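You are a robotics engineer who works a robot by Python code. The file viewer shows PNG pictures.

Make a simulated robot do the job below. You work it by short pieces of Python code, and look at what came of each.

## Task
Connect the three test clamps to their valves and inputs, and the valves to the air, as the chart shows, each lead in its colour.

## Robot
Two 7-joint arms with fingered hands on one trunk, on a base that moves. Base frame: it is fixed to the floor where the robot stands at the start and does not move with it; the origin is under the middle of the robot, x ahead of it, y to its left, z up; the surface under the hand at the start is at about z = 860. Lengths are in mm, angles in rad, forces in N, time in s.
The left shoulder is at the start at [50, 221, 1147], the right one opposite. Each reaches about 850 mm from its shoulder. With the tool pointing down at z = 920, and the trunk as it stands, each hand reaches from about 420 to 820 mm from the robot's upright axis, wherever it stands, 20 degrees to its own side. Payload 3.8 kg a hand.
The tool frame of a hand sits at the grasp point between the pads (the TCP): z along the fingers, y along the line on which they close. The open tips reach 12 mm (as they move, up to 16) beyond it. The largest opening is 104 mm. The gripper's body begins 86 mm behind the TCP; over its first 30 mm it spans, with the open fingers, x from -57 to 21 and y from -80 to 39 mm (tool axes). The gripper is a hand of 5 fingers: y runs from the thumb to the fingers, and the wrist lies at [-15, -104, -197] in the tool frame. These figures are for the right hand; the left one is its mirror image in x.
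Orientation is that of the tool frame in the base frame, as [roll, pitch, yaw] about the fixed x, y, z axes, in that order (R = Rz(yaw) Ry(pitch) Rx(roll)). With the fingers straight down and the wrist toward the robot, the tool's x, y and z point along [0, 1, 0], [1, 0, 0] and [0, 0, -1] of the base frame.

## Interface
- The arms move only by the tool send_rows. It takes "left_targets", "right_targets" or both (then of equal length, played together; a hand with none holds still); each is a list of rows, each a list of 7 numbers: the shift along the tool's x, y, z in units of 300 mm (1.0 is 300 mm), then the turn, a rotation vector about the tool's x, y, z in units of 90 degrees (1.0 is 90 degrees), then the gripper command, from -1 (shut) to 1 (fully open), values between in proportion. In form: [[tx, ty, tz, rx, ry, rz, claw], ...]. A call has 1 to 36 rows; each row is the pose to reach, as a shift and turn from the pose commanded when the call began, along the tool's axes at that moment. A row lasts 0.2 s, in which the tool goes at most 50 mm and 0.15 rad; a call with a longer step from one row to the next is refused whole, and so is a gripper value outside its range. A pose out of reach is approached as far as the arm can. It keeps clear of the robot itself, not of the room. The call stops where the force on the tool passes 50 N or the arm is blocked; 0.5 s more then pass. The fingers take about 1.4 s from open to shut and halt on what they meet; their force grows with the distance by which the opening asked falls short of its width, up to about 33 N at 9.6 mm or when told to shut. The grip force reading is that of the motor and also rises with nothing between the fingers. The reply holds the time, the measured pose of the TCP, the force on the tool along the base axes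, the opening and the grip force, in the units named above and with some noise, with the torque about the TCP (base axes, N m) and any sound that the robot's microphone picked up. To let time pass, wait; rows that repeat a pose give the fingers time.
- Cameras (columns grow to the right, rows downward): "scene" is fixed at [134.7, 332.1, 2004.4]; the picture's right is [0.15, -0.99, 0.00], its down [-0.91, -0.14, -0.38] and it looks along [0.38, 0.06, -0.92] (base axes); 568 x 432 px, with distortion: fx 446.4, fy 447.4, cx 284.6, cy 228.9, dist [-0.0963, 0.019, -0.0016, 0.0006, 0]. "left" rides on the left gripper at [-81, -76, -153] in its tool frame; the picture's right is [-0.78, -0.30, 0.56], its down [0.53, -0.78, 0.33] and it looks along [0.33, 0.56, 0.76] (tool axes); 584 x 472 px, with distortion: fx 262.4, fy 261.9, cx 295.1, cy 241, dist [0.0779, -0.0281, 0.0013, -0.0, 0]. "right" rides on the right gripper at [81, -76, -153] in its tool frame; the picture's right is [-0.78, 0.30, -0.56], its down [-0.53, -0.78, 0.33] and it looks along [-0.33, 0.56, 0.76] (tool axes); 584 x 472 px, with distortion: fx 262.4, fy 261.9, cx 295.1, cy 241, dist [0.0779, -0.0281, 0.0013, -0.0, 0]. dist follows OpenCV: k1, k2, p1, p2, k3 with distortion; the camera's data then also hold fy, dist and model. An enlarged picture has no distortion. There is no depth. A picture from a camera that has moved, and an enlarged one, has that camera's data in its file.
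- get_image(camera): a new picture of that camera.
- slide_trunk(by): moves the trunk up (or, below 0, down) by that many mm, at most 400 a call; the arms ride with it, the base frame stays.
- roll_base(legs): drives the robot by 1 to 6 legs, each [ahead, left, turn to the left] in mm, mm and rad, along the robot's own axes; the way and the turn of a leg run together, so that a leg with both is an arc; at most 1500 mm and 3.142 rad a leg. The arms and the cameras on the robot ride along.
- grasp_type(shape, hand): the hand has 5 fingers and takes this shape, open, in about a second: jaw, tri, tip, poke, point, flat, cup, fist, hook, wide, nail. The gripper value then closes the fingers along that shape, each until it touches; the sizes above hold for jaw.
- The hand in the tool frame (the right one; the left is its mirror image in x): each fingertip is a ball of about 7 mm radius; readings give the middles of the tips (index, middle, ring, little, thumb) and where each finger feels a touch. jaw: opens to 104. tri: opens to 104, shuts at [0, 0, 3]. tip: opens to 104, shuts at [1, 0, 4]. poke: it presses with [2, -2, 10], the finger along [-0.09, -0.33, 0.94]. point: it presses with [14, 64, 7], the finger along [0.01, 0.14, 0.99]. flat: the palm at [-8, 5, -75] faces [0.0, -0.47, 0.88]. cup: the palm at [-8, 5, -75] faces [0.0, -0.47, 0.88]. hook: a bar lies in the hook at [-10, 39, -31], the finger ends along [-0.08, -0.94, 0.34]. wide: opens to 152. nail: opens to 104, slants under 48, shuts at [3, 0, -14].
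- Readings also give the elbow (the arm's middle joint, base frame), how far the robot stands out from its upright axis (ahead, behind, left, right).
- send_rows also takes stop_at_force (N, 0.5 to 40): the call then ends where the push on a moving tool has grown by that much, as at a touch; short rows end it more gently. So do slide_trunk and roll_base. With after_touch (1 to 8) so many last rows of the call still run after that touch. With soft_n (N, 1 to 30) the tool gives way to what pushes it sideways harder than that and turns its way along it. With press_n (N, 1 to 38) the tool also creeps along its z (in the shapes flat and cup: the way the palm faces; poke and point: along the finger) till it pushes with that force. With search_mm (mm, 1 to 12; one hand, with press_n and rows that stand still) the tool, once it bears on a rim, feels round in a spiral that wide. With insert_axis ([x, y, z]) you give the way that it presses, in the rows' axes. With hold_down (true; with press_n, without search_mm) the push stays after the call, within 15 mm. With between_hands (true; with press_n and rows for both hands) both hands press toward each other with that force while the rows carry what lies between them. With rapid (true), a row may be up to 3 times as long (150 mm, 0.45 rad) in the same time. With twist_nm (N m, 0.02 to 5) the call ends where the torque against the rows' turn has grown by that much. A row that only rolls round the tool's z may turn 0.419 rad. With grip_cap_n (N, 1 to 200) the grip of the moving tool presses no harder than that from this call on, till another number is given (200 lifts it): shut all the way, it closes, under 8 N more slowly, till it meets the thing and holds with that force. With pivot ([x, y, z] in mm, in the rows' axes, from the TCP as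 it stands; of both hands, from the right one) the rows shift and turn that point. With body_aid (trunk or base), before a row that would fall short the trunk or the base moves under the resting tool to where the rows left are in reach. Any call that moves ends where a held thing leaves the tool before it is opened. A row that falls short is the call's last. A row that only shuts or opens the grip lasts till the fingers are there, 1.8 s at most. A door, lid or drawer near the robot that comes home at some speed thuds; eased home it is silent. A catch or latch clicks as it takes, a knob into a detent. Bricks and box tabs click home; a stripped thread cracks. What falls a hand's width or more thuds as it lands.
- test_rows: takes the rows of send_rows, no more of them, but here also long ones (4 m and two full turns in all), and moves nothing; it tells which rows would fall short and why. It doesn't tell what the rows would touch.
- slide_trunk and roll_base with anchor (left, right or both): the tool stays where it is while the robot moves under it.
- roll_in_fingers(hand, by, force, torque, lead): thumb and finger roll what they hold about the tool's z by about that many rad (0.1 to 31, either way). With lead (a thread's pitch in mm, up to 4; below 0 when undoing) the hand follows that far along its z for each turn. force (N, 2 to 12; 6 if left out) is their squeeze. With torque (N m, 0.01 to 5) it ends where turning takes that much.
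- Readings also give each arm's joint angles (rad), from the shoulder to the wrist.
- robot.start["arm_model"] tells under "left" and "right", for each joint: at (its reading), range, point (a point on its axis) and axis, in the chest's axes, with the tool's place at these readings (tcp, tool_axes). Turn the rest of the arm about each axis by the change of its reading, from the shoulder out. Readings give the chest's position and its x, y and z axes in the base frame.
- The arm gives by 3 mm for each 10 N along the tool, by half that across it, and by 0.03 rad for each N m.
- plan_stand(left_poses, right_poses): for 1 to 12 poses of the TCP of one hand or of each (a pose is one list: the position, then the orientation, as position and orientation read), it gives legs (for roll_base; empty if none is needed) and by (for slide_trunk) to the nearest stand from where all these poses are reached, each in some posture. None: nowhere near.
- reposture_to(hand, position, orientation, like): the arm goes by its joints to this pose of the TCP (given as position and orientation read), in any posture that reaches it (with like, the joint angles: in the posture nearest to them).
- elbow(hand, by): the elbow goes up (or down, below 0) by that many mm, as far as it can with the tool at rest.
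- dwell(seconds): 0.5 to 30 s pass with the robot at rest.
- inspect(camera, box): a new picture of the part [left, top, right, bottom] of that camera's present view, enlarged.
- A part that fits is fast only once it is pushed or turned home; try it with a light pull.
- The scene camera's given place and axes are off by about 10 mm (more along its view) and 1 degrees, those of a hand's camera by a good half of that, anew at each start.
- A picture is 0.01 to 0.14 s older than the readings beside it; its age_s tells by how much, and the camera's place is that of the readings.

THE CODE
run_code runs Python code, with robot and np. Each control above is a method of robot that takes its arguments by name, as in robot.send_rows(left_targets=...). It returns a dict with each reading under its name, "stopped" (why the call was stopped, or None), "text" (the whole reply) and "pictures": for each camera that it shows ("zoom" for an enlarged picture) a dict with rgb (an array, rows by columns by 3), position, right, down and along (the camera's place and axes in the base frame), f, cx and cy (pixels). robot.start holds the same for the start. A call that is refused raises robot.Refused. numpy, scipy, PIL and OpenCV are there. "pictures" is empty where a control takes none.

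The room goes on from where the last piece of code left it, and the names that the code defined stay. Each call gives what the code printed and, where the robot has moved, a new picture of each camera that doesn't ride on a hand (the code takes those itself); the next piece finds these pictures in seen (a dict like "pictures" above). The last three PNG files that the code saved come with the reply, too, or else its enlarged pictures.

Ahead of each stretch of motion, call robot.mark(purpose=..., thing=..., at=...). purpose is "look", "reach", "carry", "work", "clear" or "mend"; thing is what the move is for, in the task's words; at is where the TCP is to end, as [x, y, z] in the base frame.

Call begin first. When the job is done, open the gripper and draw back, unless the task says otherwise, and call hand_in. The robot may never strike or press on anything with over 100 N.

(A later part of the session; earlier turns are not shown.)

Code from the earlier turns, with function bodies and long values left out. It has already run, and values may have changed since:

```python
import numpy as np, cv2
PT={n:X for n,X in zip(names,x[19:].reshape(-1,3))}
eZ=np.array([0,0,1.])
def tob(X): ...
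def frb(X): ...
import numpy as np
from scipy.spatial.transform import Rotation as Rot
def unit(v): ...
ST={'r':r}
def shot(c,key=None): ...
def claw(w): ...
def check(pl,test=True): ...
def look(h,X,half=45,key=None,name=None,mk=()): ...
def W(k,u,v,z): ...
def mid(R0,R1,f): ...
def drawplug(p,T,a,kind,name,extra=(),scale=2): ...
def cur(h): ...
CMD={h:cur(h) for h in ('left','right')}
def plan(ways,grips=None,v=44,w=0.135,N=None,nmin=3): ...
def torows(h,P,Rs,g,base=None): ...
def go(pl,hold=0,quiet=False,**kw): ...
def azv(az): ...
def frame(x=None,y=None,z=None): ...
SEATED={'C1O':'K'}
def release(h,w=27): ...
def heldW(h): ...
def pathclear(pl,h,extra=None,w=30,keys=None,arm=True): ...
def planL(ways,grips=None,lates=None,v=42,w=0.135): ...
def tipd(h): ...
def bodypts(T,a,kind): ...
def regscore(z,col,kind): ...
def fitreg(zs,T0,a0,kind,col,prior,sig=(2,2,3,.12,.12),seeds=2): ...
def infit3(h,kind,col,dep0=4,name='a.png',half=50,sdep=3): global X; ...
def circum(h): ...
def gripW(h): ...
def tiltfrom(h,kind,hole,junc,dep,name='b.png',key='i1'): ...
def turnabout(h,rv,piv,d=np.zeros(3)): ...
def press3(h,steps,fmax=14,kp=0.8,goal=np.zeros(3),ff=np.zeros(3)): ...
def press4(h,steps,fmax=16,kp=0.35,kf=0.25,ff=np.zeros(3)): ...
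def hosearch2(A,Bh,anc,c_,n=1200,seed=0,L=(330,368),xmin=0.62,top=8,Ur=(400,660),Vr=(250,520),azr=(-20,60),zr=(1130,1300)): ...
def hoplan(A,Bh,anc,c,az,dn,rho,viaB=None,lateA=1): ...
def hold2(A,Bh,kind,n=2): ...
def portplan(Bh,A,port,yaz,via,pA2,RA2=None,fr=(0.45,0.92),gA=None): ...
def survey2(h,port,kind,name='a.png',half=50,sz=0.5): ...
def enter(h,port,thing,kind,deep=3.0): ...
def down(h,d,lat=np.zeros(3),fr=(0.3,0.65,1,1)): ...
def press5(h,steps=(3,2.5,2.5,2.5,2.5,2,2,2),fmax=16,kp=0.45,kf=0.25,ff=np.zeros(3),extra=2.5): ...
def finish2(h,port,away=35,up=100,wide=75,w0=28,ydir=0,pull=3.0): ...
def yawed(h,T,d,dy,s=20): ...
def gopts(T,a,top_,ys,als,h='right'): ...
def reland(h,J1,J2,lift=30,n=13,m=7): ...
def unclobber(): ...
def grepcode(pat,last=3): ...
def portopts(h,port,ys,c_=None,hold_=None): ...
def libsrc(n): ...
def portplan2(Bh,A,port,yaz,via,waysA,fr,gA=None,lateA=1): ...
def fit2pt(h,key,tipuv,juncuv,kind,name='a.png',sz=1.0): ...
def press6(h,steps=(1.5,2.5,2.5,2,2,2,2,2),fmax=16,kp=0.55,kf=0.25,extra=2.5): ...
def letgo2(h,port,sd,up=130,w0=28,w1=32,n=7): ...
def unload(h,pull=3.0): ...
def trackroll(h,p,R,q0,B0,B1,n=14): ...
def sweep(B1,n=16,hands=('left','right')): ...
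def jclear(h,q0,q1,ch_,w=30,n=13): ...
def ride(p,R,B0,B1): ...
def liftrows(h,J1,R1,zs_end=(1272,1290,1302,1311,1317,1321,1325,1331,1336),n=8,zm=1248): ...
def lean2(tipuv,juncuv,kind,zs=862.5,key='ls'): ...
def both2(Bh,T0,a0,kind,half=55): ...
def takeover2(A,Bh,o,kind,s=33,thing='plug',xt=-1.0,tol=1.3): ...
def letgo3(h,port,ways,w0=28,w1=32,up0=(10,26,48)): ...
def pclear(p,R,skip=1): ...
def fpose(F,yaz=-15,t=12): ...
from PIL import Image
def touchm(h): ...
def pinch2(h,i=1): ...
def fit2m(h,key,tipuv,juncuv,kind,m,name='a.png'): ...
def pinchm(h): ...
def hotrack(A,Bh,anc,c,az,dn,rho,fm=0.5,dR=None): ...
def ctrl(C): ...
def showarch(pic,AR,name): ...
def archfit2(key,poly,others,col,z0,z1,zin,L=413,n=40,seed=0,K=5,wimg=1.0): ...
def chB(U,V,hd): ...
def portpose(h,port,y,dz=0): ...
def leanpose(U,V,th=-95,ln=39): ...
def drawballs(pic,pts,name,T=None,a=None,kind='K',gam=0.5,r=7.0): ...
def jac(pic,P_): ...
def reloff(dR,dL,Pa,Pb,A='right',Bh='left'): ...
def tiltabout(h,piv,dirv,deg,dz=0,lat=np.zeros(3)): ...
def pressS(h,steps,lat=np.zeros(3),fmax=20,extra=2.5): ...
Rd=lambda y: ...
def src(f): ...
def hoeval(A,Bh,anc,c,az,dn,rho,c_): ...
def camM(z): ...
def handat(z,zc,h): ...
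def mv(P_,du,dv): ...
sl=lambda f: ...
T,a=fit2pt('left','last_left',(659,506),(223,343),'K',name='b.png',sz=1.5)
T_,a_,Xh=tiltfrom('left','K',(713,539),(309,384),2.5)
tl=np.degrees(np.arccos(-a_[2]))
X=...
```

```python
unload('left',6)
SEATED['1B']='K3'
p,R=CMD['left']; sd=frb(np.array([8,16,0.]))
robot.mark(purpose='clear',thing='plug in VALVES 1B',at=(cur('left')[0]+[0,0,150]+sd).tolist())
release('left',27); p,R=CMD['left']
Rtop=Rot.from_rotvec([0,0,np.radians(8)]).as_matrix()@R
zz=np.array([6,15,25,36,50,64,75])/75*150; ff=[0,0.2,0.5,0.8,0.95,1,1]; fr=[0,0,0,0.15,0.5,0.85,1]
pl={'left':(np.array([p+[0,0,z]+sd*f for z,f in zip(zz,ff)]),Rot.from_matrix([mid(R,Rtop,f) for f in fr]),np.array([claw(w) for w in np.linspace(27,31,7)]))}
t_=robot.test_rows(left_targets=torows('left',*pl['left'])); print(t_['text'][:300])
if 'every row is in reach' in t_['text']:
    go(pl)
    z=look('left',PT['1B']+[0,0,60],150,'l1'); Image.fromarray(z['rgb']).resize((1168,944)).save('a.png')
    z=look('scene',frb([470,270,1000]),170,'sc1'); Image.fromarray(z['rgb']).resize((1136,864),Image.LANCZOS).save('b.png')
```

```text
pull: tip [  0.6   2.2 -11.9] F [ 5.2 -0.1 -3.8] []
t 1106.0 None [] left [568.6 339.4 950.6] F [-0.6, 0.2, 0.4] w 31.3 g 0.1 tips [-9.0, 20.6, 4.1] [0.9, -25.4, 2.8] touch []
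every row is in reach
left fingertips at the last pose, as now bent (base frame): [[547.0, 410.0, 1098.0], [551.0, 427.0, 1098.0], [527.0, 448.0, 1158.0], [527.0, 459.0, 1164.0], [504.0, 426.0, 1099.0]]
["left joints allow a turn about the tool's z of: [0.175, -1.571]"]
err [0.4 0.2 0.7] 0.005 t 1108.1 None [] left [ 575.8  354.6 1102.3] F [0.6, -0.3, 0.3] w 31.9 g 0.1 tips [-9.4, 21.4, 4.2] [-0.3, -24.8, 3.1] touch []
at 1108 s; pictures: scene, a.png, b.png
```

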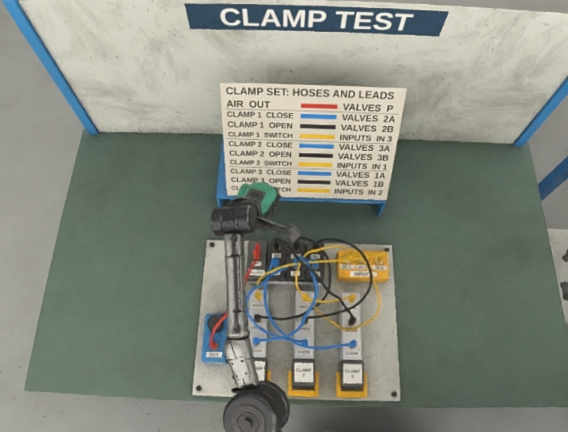

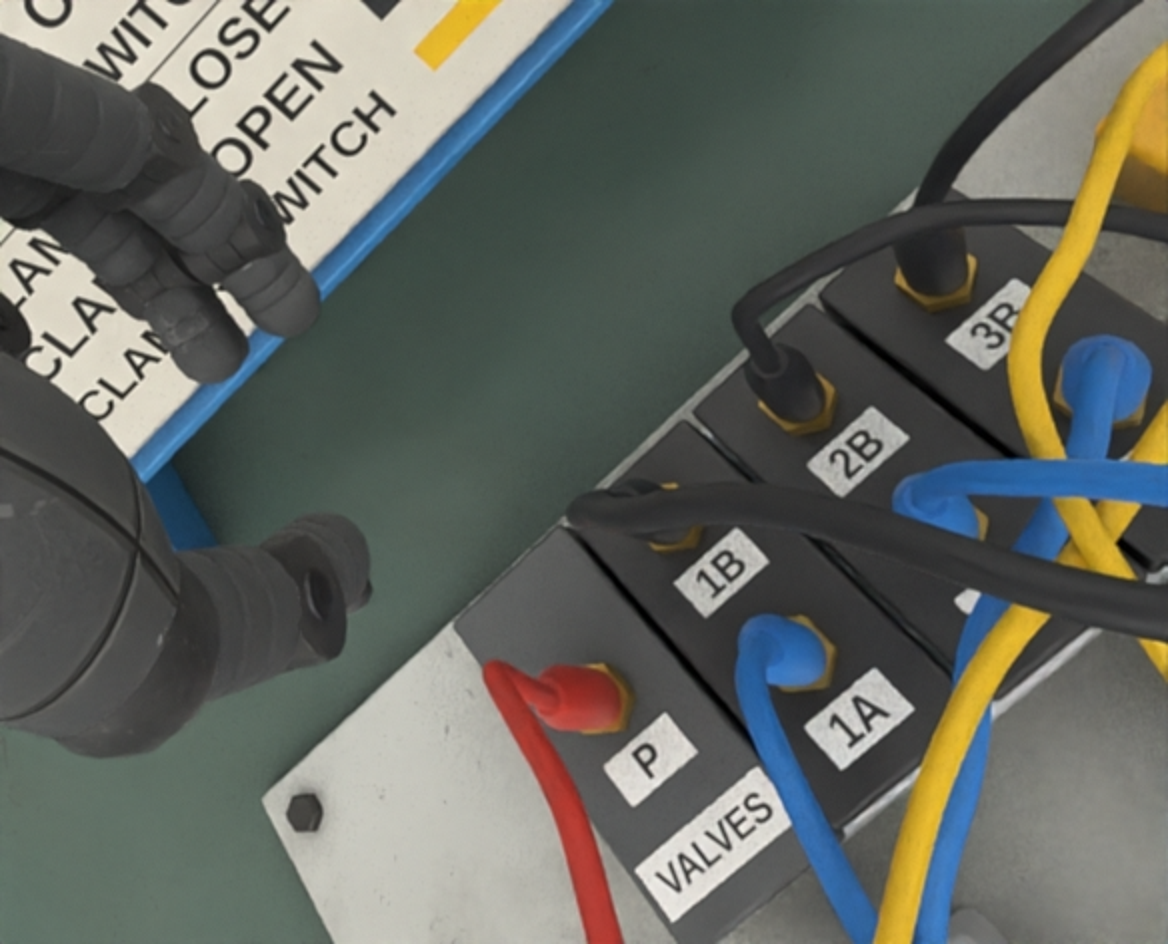

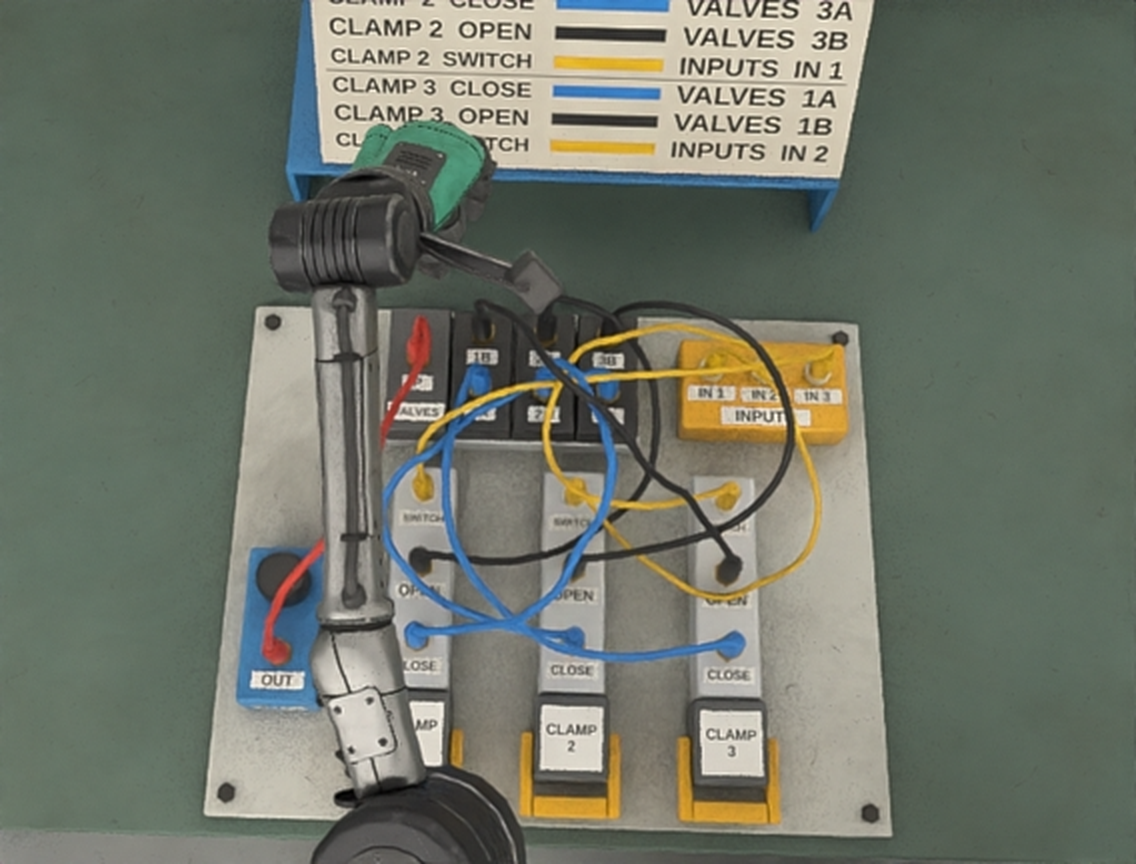

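```python
z=shot('right'); Image.fromarray(z['rgb']).resize((1168,944),Image.BICUBIC).save('a.png')
p0,R0=CMD['left']; Re=frame(z=unit(-eZ+azv(-20)*0.35),y=azv(-20)); pe=frb([300,560,1190])
pl=plan({'left':[(frb([535,395,1160]),mid(R0,Re,0.3)),(frb([420,490,1190]),mid(R0,Re,0.75)),(pe,Re)]},{'left':1.0}); check(pl); pathclear(pl,'left',None,100,arm=True)
print([tob(p_).round().astype(int).tolist() for p_ in pl['left'][0]])
```

```text
left N 11 clear 0 (99.0, 'table', [-8.5, 27.240259740259738, 3.0]) track (0.27, 0.48, 57) [1.49, 1.72, -0.79, 1.25, 1.93, -1.5, -0.64]
arm-arm 0 511
every row is in reach
left fingertips at the last pose, as now bent (base frame): [[251.0, 577.0, 1189.0], [255.0, 595.0, 1189.0], [221.0, 619.0, 1243.0], [221.0, 630.0, 1249.0], [209.0, 596.0, 1182.0]]
[[54, 99, 0.33, 186], [70, 99, 0.37, 205], [85, 99, 0.47, 224], [93, 99, 0.57, 194], [102, 99, 0.66, 228], [112, 99, 0.65, 258], [122, 99, 0.73, 272], [133, 99, 0.72, 292], [137, 99, 0.66, 312], [142, 99, 0.64, 326], [144, 99, 0.64, 331]]
[[571, 360, 1112], [557, 374, 1137], [532, 397, 1161], [502, 424, 1175], [471, 451, 1184], [438, 477, 1189], [403, 501, 1190], [367, 524, 1190], [330, 545, 1190], [308, 556, 1190], [300, 560, 1190]]
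at 1108 s; pictures: scene, a.png
```

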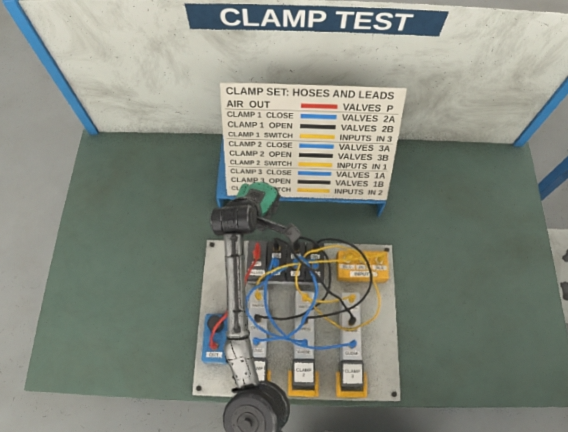

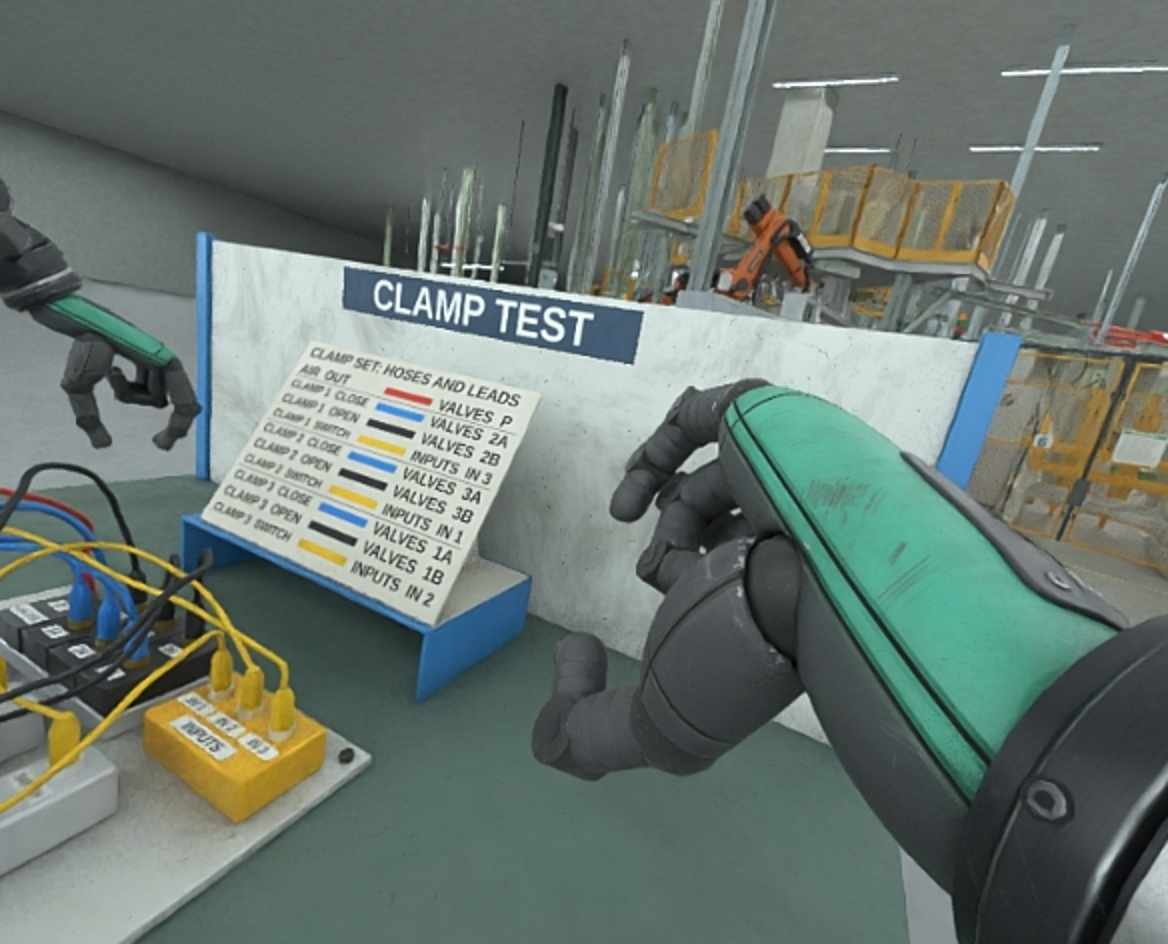

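```python
p0,R0=CMD['left']; Re=frame(z=unit(-eZ+azv(-45)*0.25),y=azv(-45)); pe=frb([300,600,1170])
pR,RR=CMD['right']; Rr=Rot.from_rotvec([0,0,np.radians(28)]).as_matrix()@RR; pr_=frb([330,-250,1140])
pl=planL({'left':[(frb([535,395,1155]),mid(R0,Re,0.15)),(frb([420,505,1185]),mid(R0,Re,0.6)),(pe,Re)],'right':[(pr_,Rr)]},{'left':1.0,'right':1.0}); check(pl); pathclear(pl,'left',None,100,arm=True); pathclear(pl,'right',None,100,arm=False)
def camsee(h,p,R):
    sg=-1 if h=='left' else 1; c=p+R@np.array([81*sg,-76,-153.]); al=R@np.array([-0.33*sg,0.56,0.76]); rt=R@(np.array([-0.78,-0.30,0.56]) if h=='left' else np.array([-0.78,0.30,-0.56])); dn=np.cross(al,rt)
    return {k:(int(295+262*((v-c)@rt)/((v-c)@al)),int(241+262*((v-c)@dn)/((v-c)@al))) for k,v in PT.items() if k in ('C1C','C2C','C3C','AIR','3B','IN3','P')}
print(camsee('left',pe,Re)); print(camsee('right',pr_,Rr))
```

```text
left N 12 clear 0 (99.0, 'table', [-8.5, 26.845238095238095, 3.0]) track (0.51, 0.1, 54) [2.33, 1.25, -1.63, 0.39, 1.93, -1.91, -1.37]
right N 12 clear 0 (99.0, 'table', [2.0, 33.01190476190476, -14.0]) track (0.28, 0.38, 60) [0.69, 1.12, -0.32, 1.78, 2.48, -1.0, -0.64]
arm-arm 0 512
every row is in reach
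left fingertips at the last pose, as now bent (base frame): [[238.0, 610.0, 1167.0], [249.0, 624.0, 1167.0], [231.0, 659.0, 1223.0], [236.0, 669.0, 1229.0], [208.0, 645.0, 1163.0]]
right fingertips at the last pose, as now bent (base frame): [[372.0, -203.0, 1171.0], [367.0, -250.0, 1164.0], [379.0, -263.0, 1160.0], [389.0, -271.0, 1158.0], [342.0, -236.0, 1132.0]]
[[53, 99, 0.31, 186], [68, 99, 0.32, 204], [83, 99, 0.35, 221], [94, 99, 0.39, 232], [106, 99, 0.4, 245], [119, 99, 0.39, 255], [125, 99, 0.36, 266], [126, 99, 0.32, 276], [128, 99, 0.26, 286], [134, 99, 0.16, 290], [139, 99, 0.08, 290], [140, 99, 0.04, 289]]
[[377, 99], [379, 99], [382, 99], [385, 99], [384, 99], [383, 99], [382, 99], [382, 99], [383, 99], [382, 99], [382, 99], [382, 99]]
{'3B': (335, 163), 'AIR': (397, 270), 'C1C': (408, 219), 'C2C': (426, 168), 'C3C': (442, 124), 'IN3': (366, 117), 'P': (319, 212)}
{'3B': (248, 277), 'AIR': (135, 250), 'C1C': (145, 264), 'C2C': (152, 281), 'C3C': (161, 305), 'IN3': (271, 309), 'P': (221, 259)}
at 1108 s; pictures: scene
```

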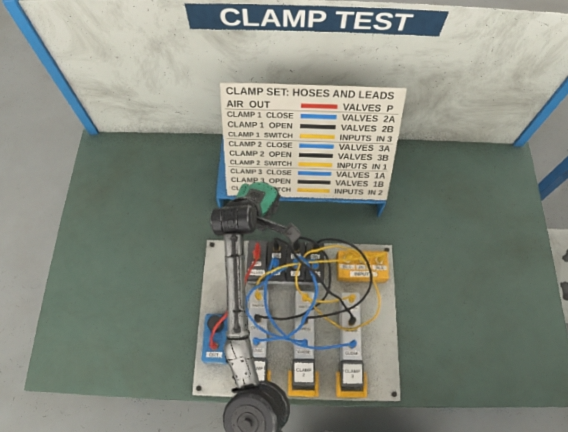

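```python
Re=frame(z=unit(-eZ+azv(-22)*0.3),y=azv(-22)); pe=frb([270,560,1170])
pl=planL({'left':[(frb([535,395,1155]),mid(R0,Re,0.2)),(frb([410,490,1185]),mid(R0,Re,0.7)),(pe,Re)],'right':[(pr_,Rr)]},{'left':1.0,'right':1.0}); check(pl); pathclear(pl,'left',None,100,arm=True); print(camsee('left',pe,Re))
robot.mark(purpose='clear',thing='both hands away from the board',at=[float(x) for x in pe])
go(pl,hold=2)
z=look('scene',frb([430,280,960]),115,'fs'); Image.fromarray(z['rgb']).resize((1420,1080),Image.LANCZOS).save('a.png')
z=look('right',frb([420,250,945]),105,'fr'); Image.fromarray(z['rgb']).resize((1460,1180),Image.LANCZOS).save('b.png')
z=look('left',frb([420,290,945]),130,'fl'); Image.fromarray(z['rgb']).resize((1460,1180),Image.LANCZOS).save('c.png')
```

```text
left N 12 clear 0 (99.0, 'table', [-8.5, 26.845238095238095, 3.0]) track (0.26, 0.43, 51) [2.06, 1.77, -1.29, 1.34, 1.87, -1.58, -0.66]
right N 12 clear 0 (99.0, 'table', [2.0, 33.01190476190476, -14.0]) track (0.28, 0.38, 60) [0.69, 1.12, -0.32, 1.78, 2.48, -1.0, -0.64]
arm-arm 0 512
every row is in reach
left fingertips at the last pose, as now bent (base frame): [[221.0, 573.0, 1168.0], [225.0, 590.0, 1168.0], [193.0, 616.0, 1223.0], [194.0, 627.0, 1229.0], [179.0, 594.0, 1162.0]]
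right fingertips at the last pose, as now bent (base frame): [[372.0, -203.0, 1171.0], [367.0, -250.0, 1164.0], [379.0, -263.0, 1160.0], [389.0, -271.0, 1158.0], [342.0, -236.0, 1132.0]]
[[53, 99, 0.32, 186], [68, 99, 0.36, 203], [82, 99, 0.44, 221], [89, 99, 0.55, 190], [97, 99, 0.64, 223], [105, 99, 0.65, 252], [115, 99, 0.71, 266], [121, 99, 0.7, 283], [121, 99, 0.68, 302], [123, 99, 0.63, 322], [127, 99, 0.63, 334], [128, 99, 0.62, 335]]
{'3B': (384, 151), 'AIR': (394, 292), 'C1C': (428, 244), 'C2C': (473, 194), 'C3C': (519, 143), 'IN3': (438, 102), 'P': (348, 200)}
["left joints allow a turn about the tool's z of: [0.698, -1.92]", "right joints allow a turn about the tool's z of: [3.84, -1.571]"]
err [1.1 1.7 0.6] 0.002 t 1111.2 None [] left [ 271.   558.4 1170.1] F [-0.2, -0.9, 0.1] w 97.4 g 0.0 tips [-9.4, 56.2, 2.1] [-0.1, -58.4, 0.8] touch []
err [ 1.3 -0.2 -1.3] 0.008 t 1111.2 None [] right [ 331.  -250.6 1143.3] F [0.0, 0.3, 0.2] w 90.2 g 0.1 tips [0.3, 57.6, 1.9] [-0.7, -60.0, 0.9] touch []
at 1113 s; pictures: scene, a.png, b.png, c.png
```

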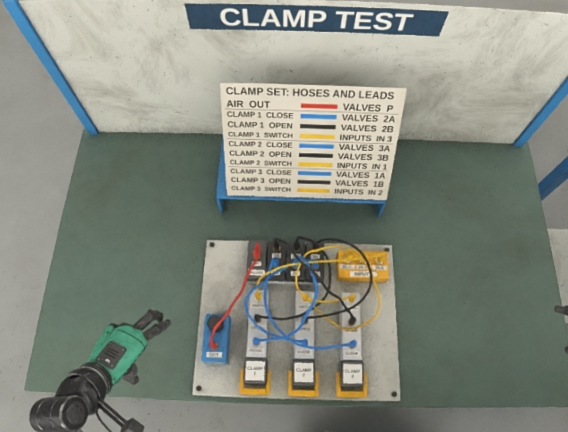

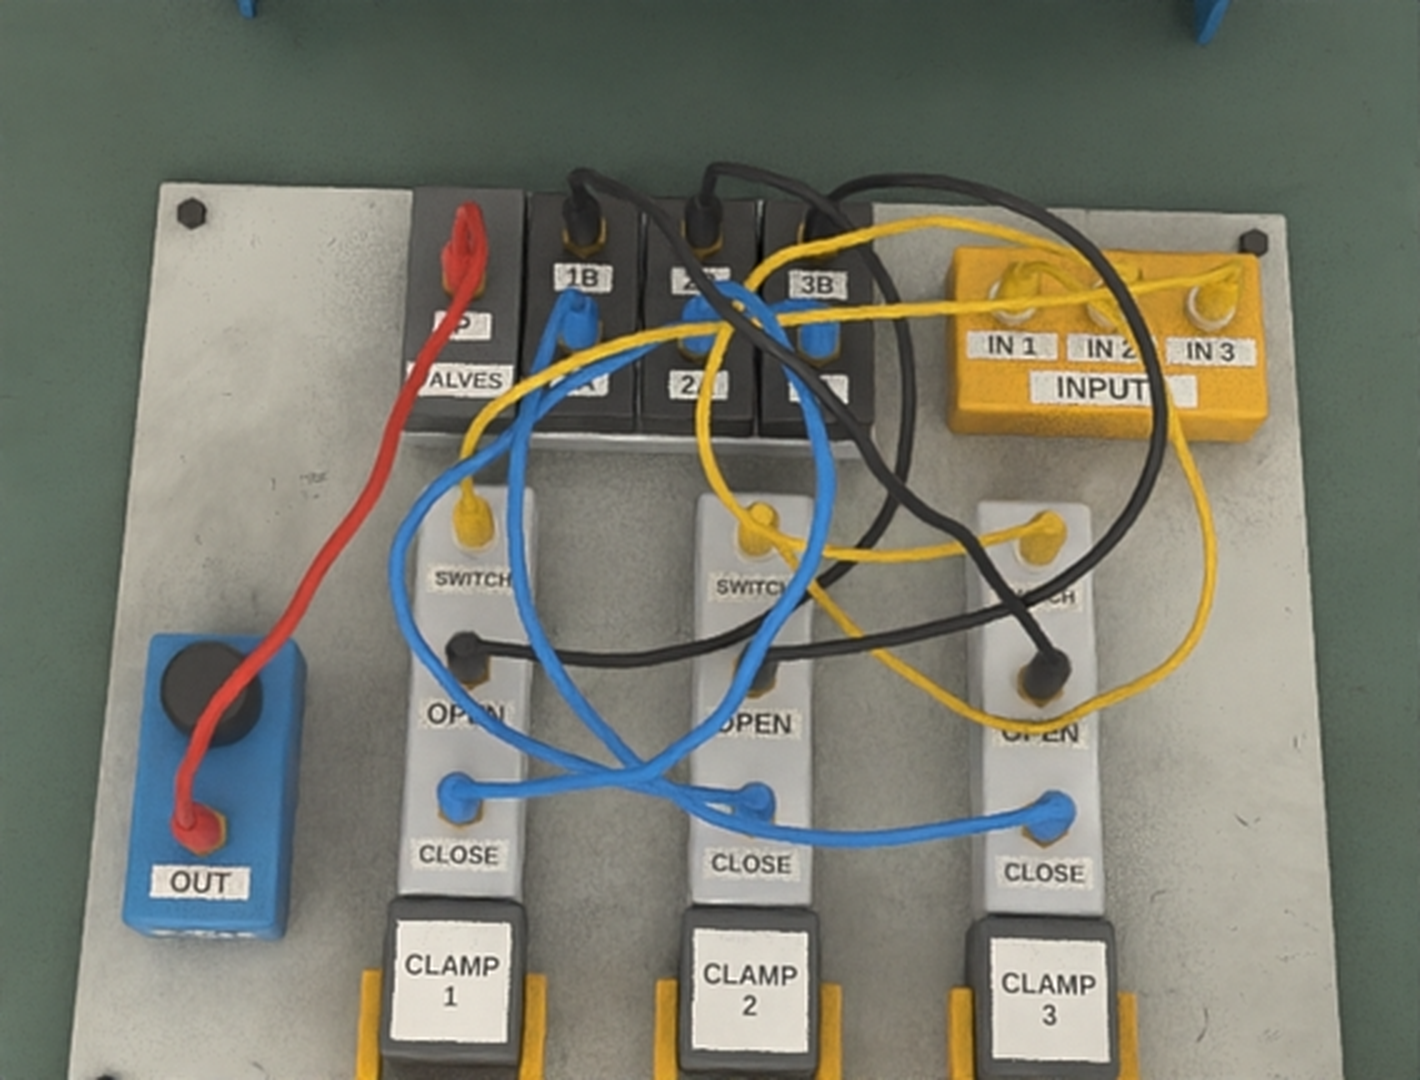

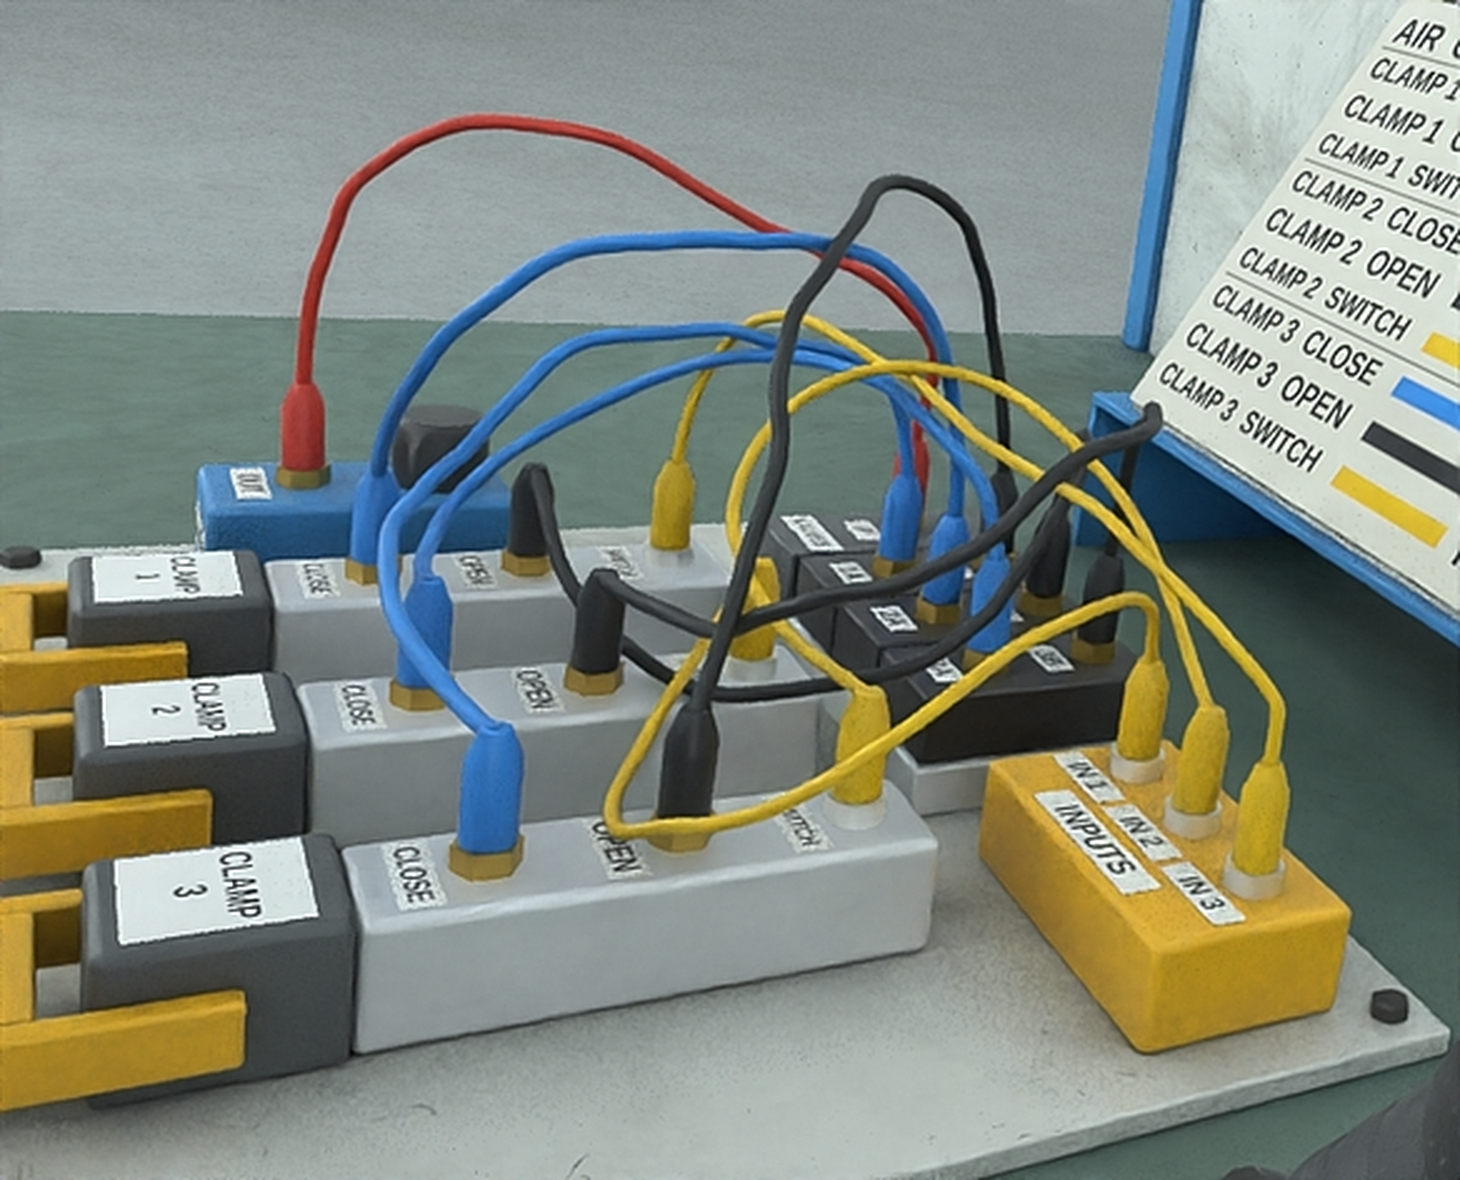

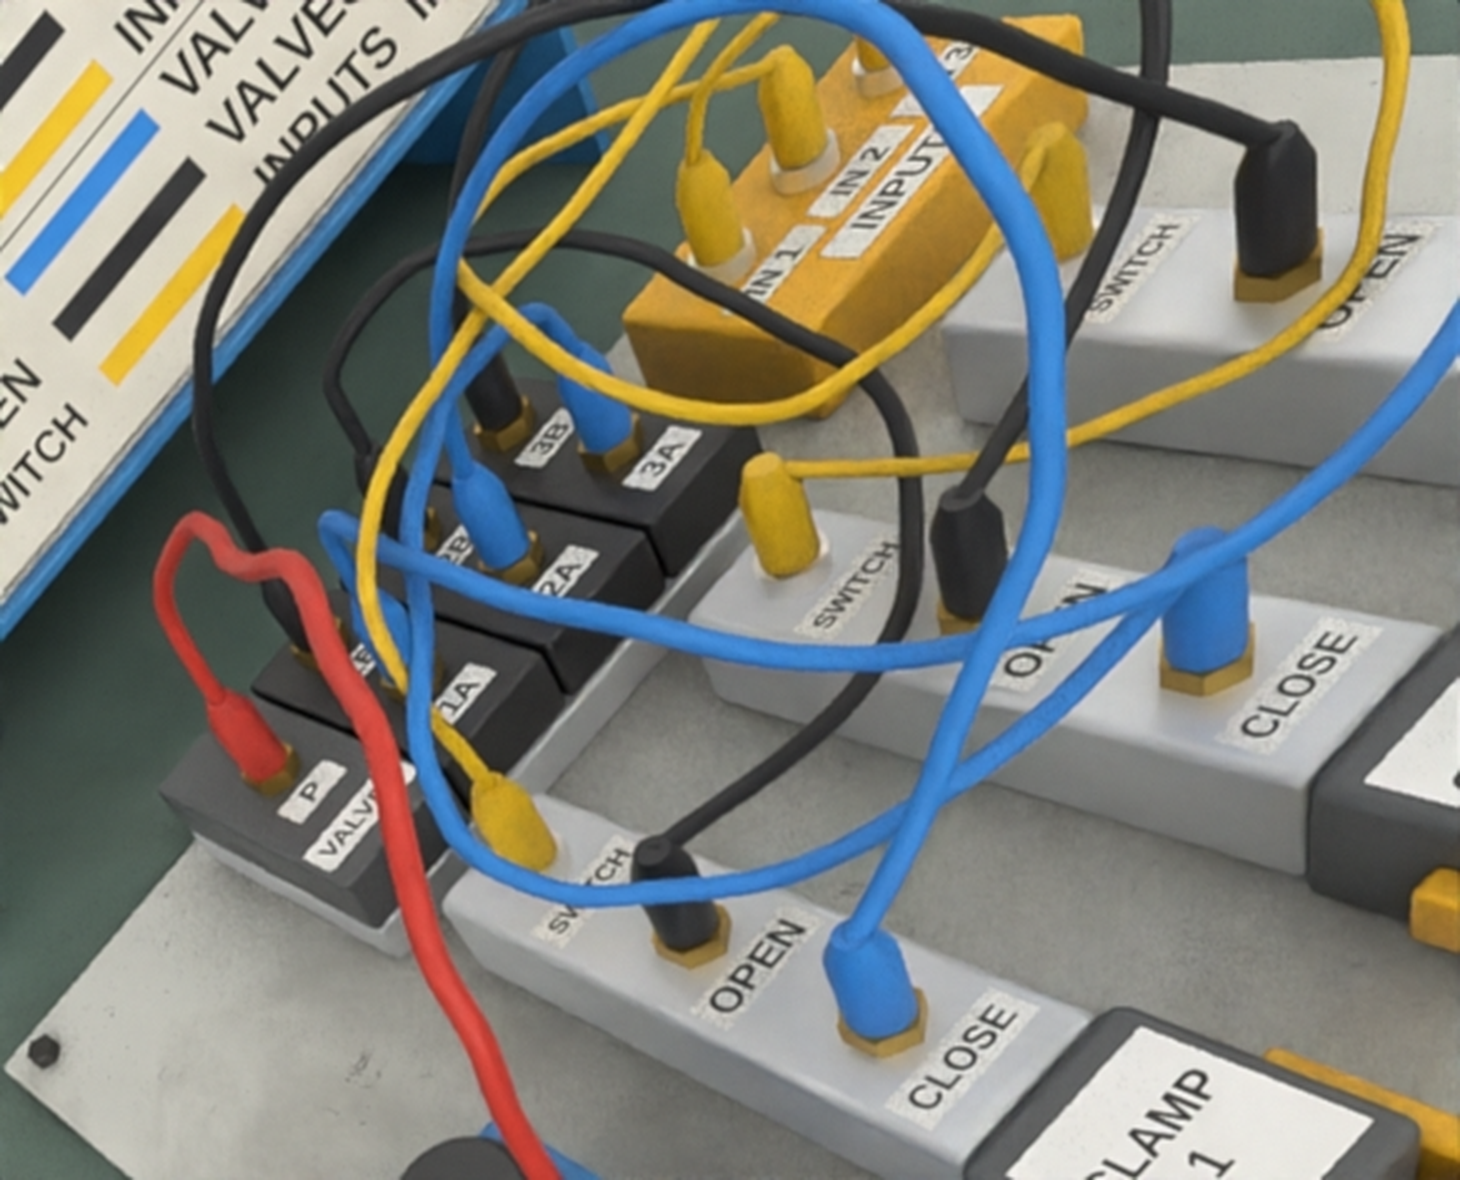

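```python
names=list(PT.keys()); print(names)
def tile(cam,names,half,nm):
    T_=[]
    for k in names:
        z=look(cam,PT[k]+[0,0,14],half); im=np.clip(255*(z['rgb']/255.)**0.75,0,255).astype(np.uint8); im=cv2.resize(im,(320,258),interpolation=cv2.INTER_AREA); cv2.putText(im,k,(5,22),cv2.FONT_HERSHEY_SIMPLEX,0.8,(255,0,255),2); T_.append(im)
    while len(T_)%5: T_.append(np.zeros_like(T_[0]))
    Image.fromarray(np.vstack([np.hstack(T_[i:i+5]) for i in range(0,len(T_),5)])).save(nm)
tile('right',names,17,'a.png'); tile('left',names,22,'b.png')
z=look('scene',frb([760,270,1020]),105); Image.fromarray(z['rgb']).resize((1136,864),Image.LANCZOS).save('c.png')
```

```text
['1A', '1B', '2A', '2B', '3A', '3B', 'AIR', 'BHl_j', 'BHl_t', 'BHr_j', 'BHr_t', 'BRf_j', 'BRf_t', 'BRn_j', 'BRn_t', 'BVf_j', 'BVf_t', 'BVn_j', 'BVn_t', 'C1C', 'C1O', 'C1S', 'C2C', 'C2O', 'C2S', 'C3C', 'C3O', 'C3S', 'IN1', 'IN2', 'IN3', 'KHl_j', 'KHl_t', 'KHr_j', 'KHr_t', 'KLf_j', 'KLf_t', 'KLn_j', 'KLn_t', 'KVf_j', 'KVf_t', 'KVn_j', 'KVn_t', 'P', 'Rf_j', 'Rf_t', 'Rn_j', 'Rn_t', 'Y1f_j', 'Y1f_t', 'Y1n_j', 'Y1n_t', 'Y2f_j', 'Y2f_t', 'Y2n_j', 'Y2n_t', 'Y3l_j', 'Y3l_t', 'ba', 'bb', 'bc', 'bd', 'bolt_fl', 'bolt_fr', 'bolt_nr', 'chart_bl', 'chart_br', 'chart_tl', 'chart_tr', 'foot_fl', 'foot_fr', 'ln1', 'ln2', 'ln3', 'ln3r', 'x1', 'x2', 'ya', 'yb', 'yc', 'yd', 'bolt_nl', 'knob']
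at 1140 s; pictures: c.png
```

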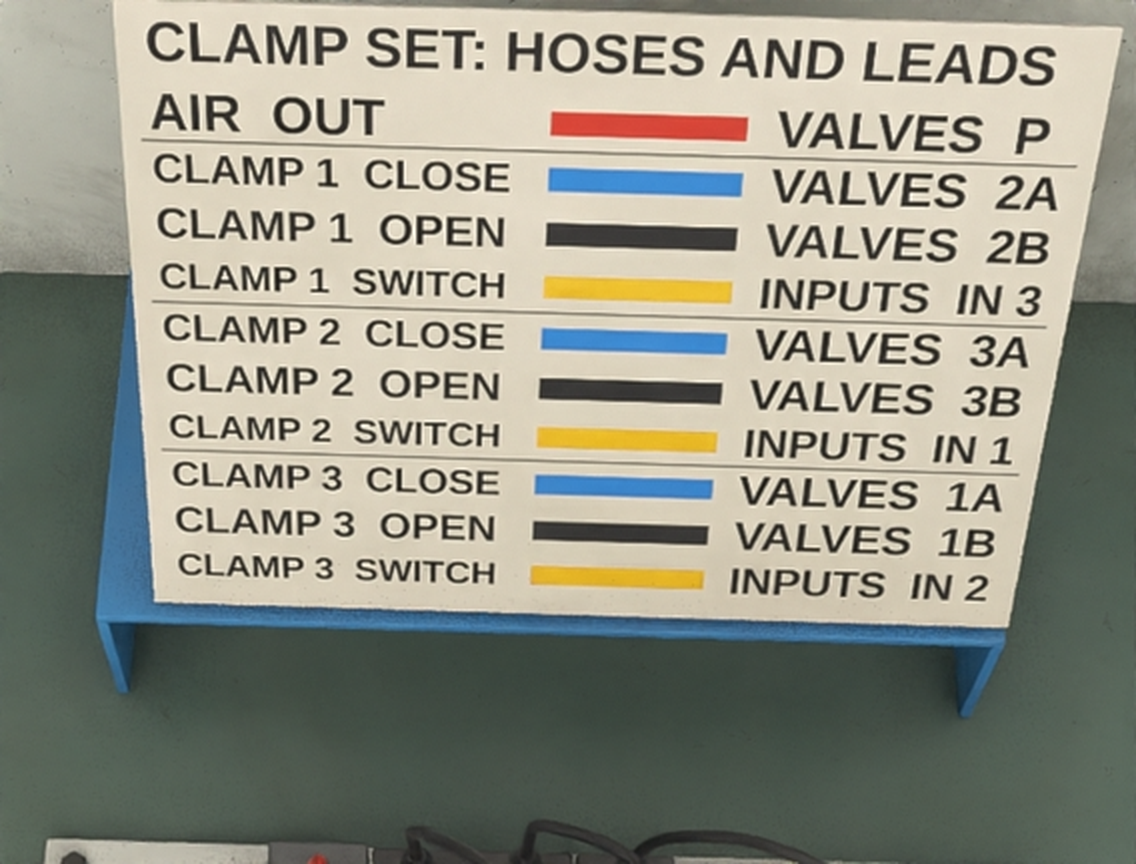

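```python
ports=['C1C','C1O','C1S','AIR','P','C2C','C2O','C2S','1A','1B','C3C','C3O','C3S','2A','2B','IN1','IN2','IN3','3A','3B']
for f_,o_ in (('a.png','d.png'),('b.png','e.png')):
    im=np.array(Image.open(f_)); T_=[im[(names.index(k)//5)*258:(names.index(k)//5+1)*258,(names.index(k)%5)*320:(names.index(k)%5+1)*320] for k in ports]
    Image.fromarray(np.vstack([np.hstack(T_[i:i+5]) for i in range(0,20,5)])).save(o_)
```

```text
at 1140 s; pictures: d.png, e.png
```

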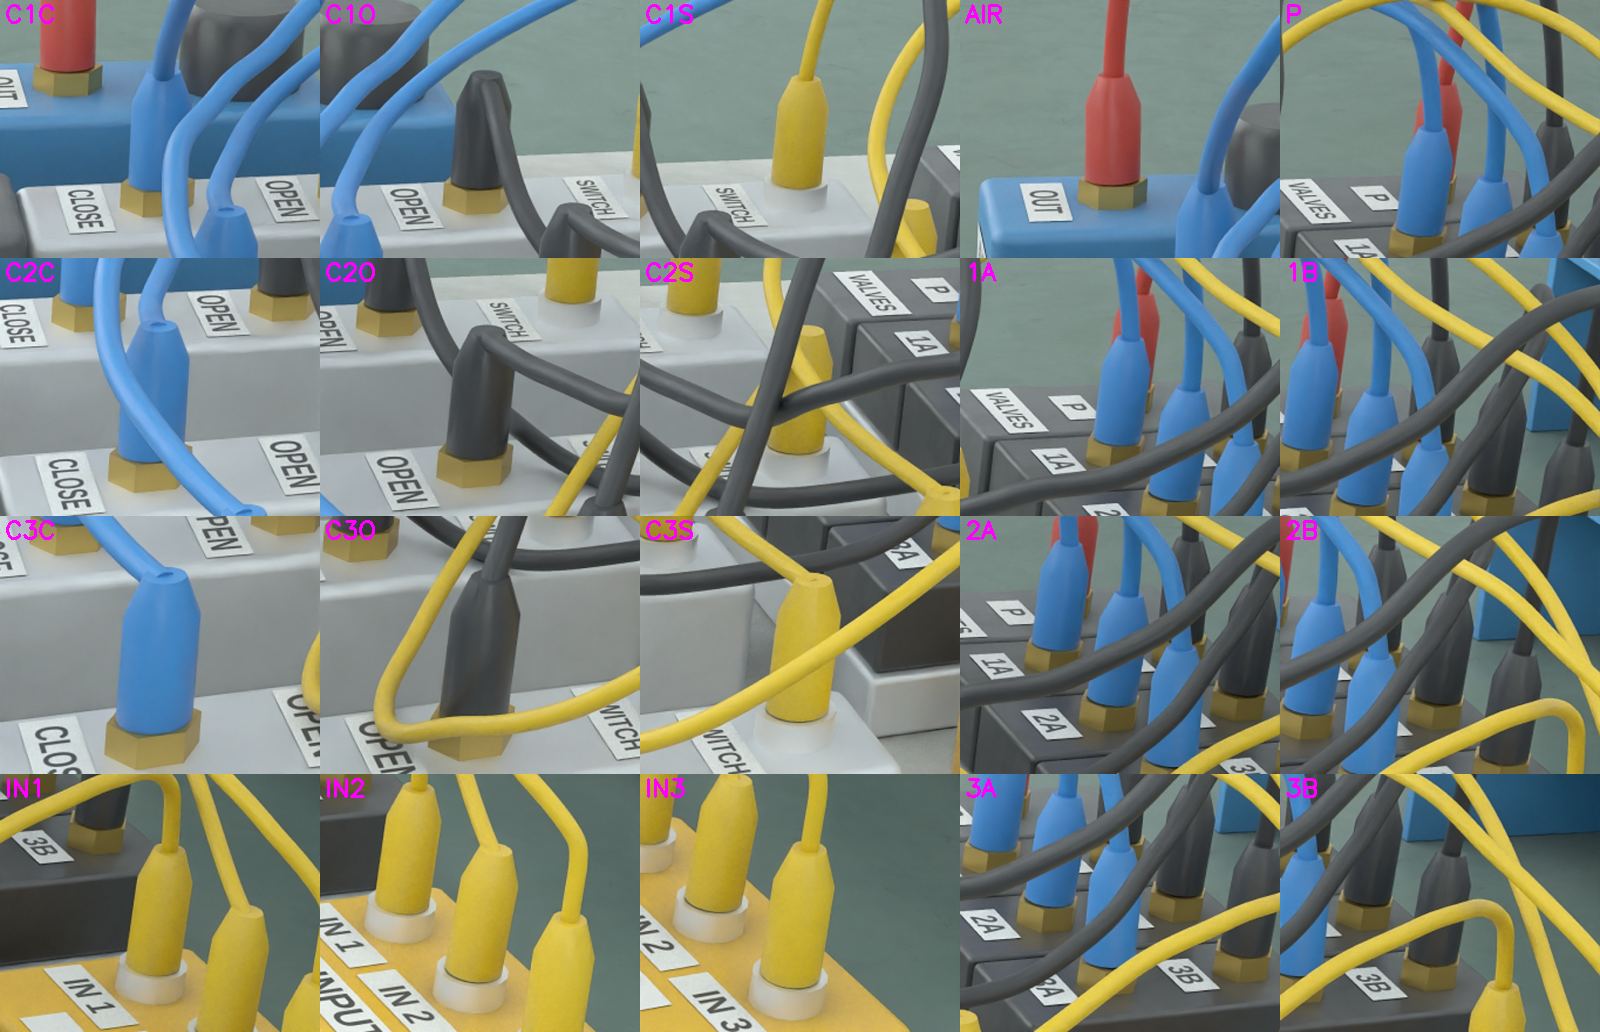

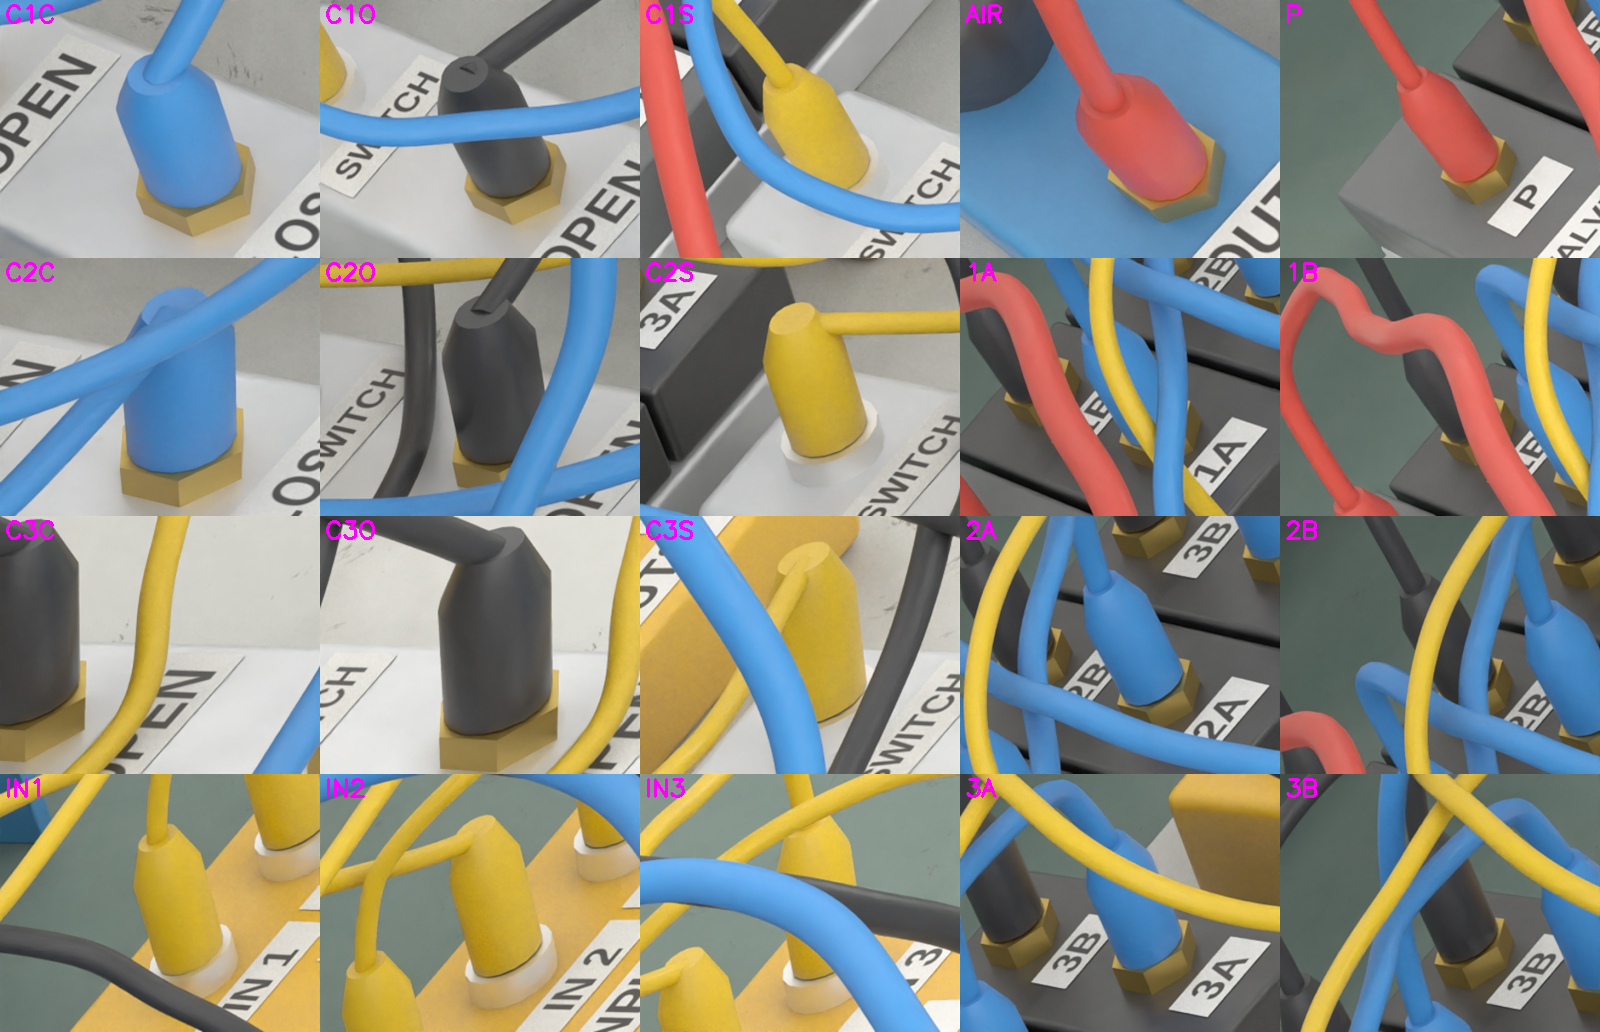

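Request:
hand_in()

```text
Handed in.
```

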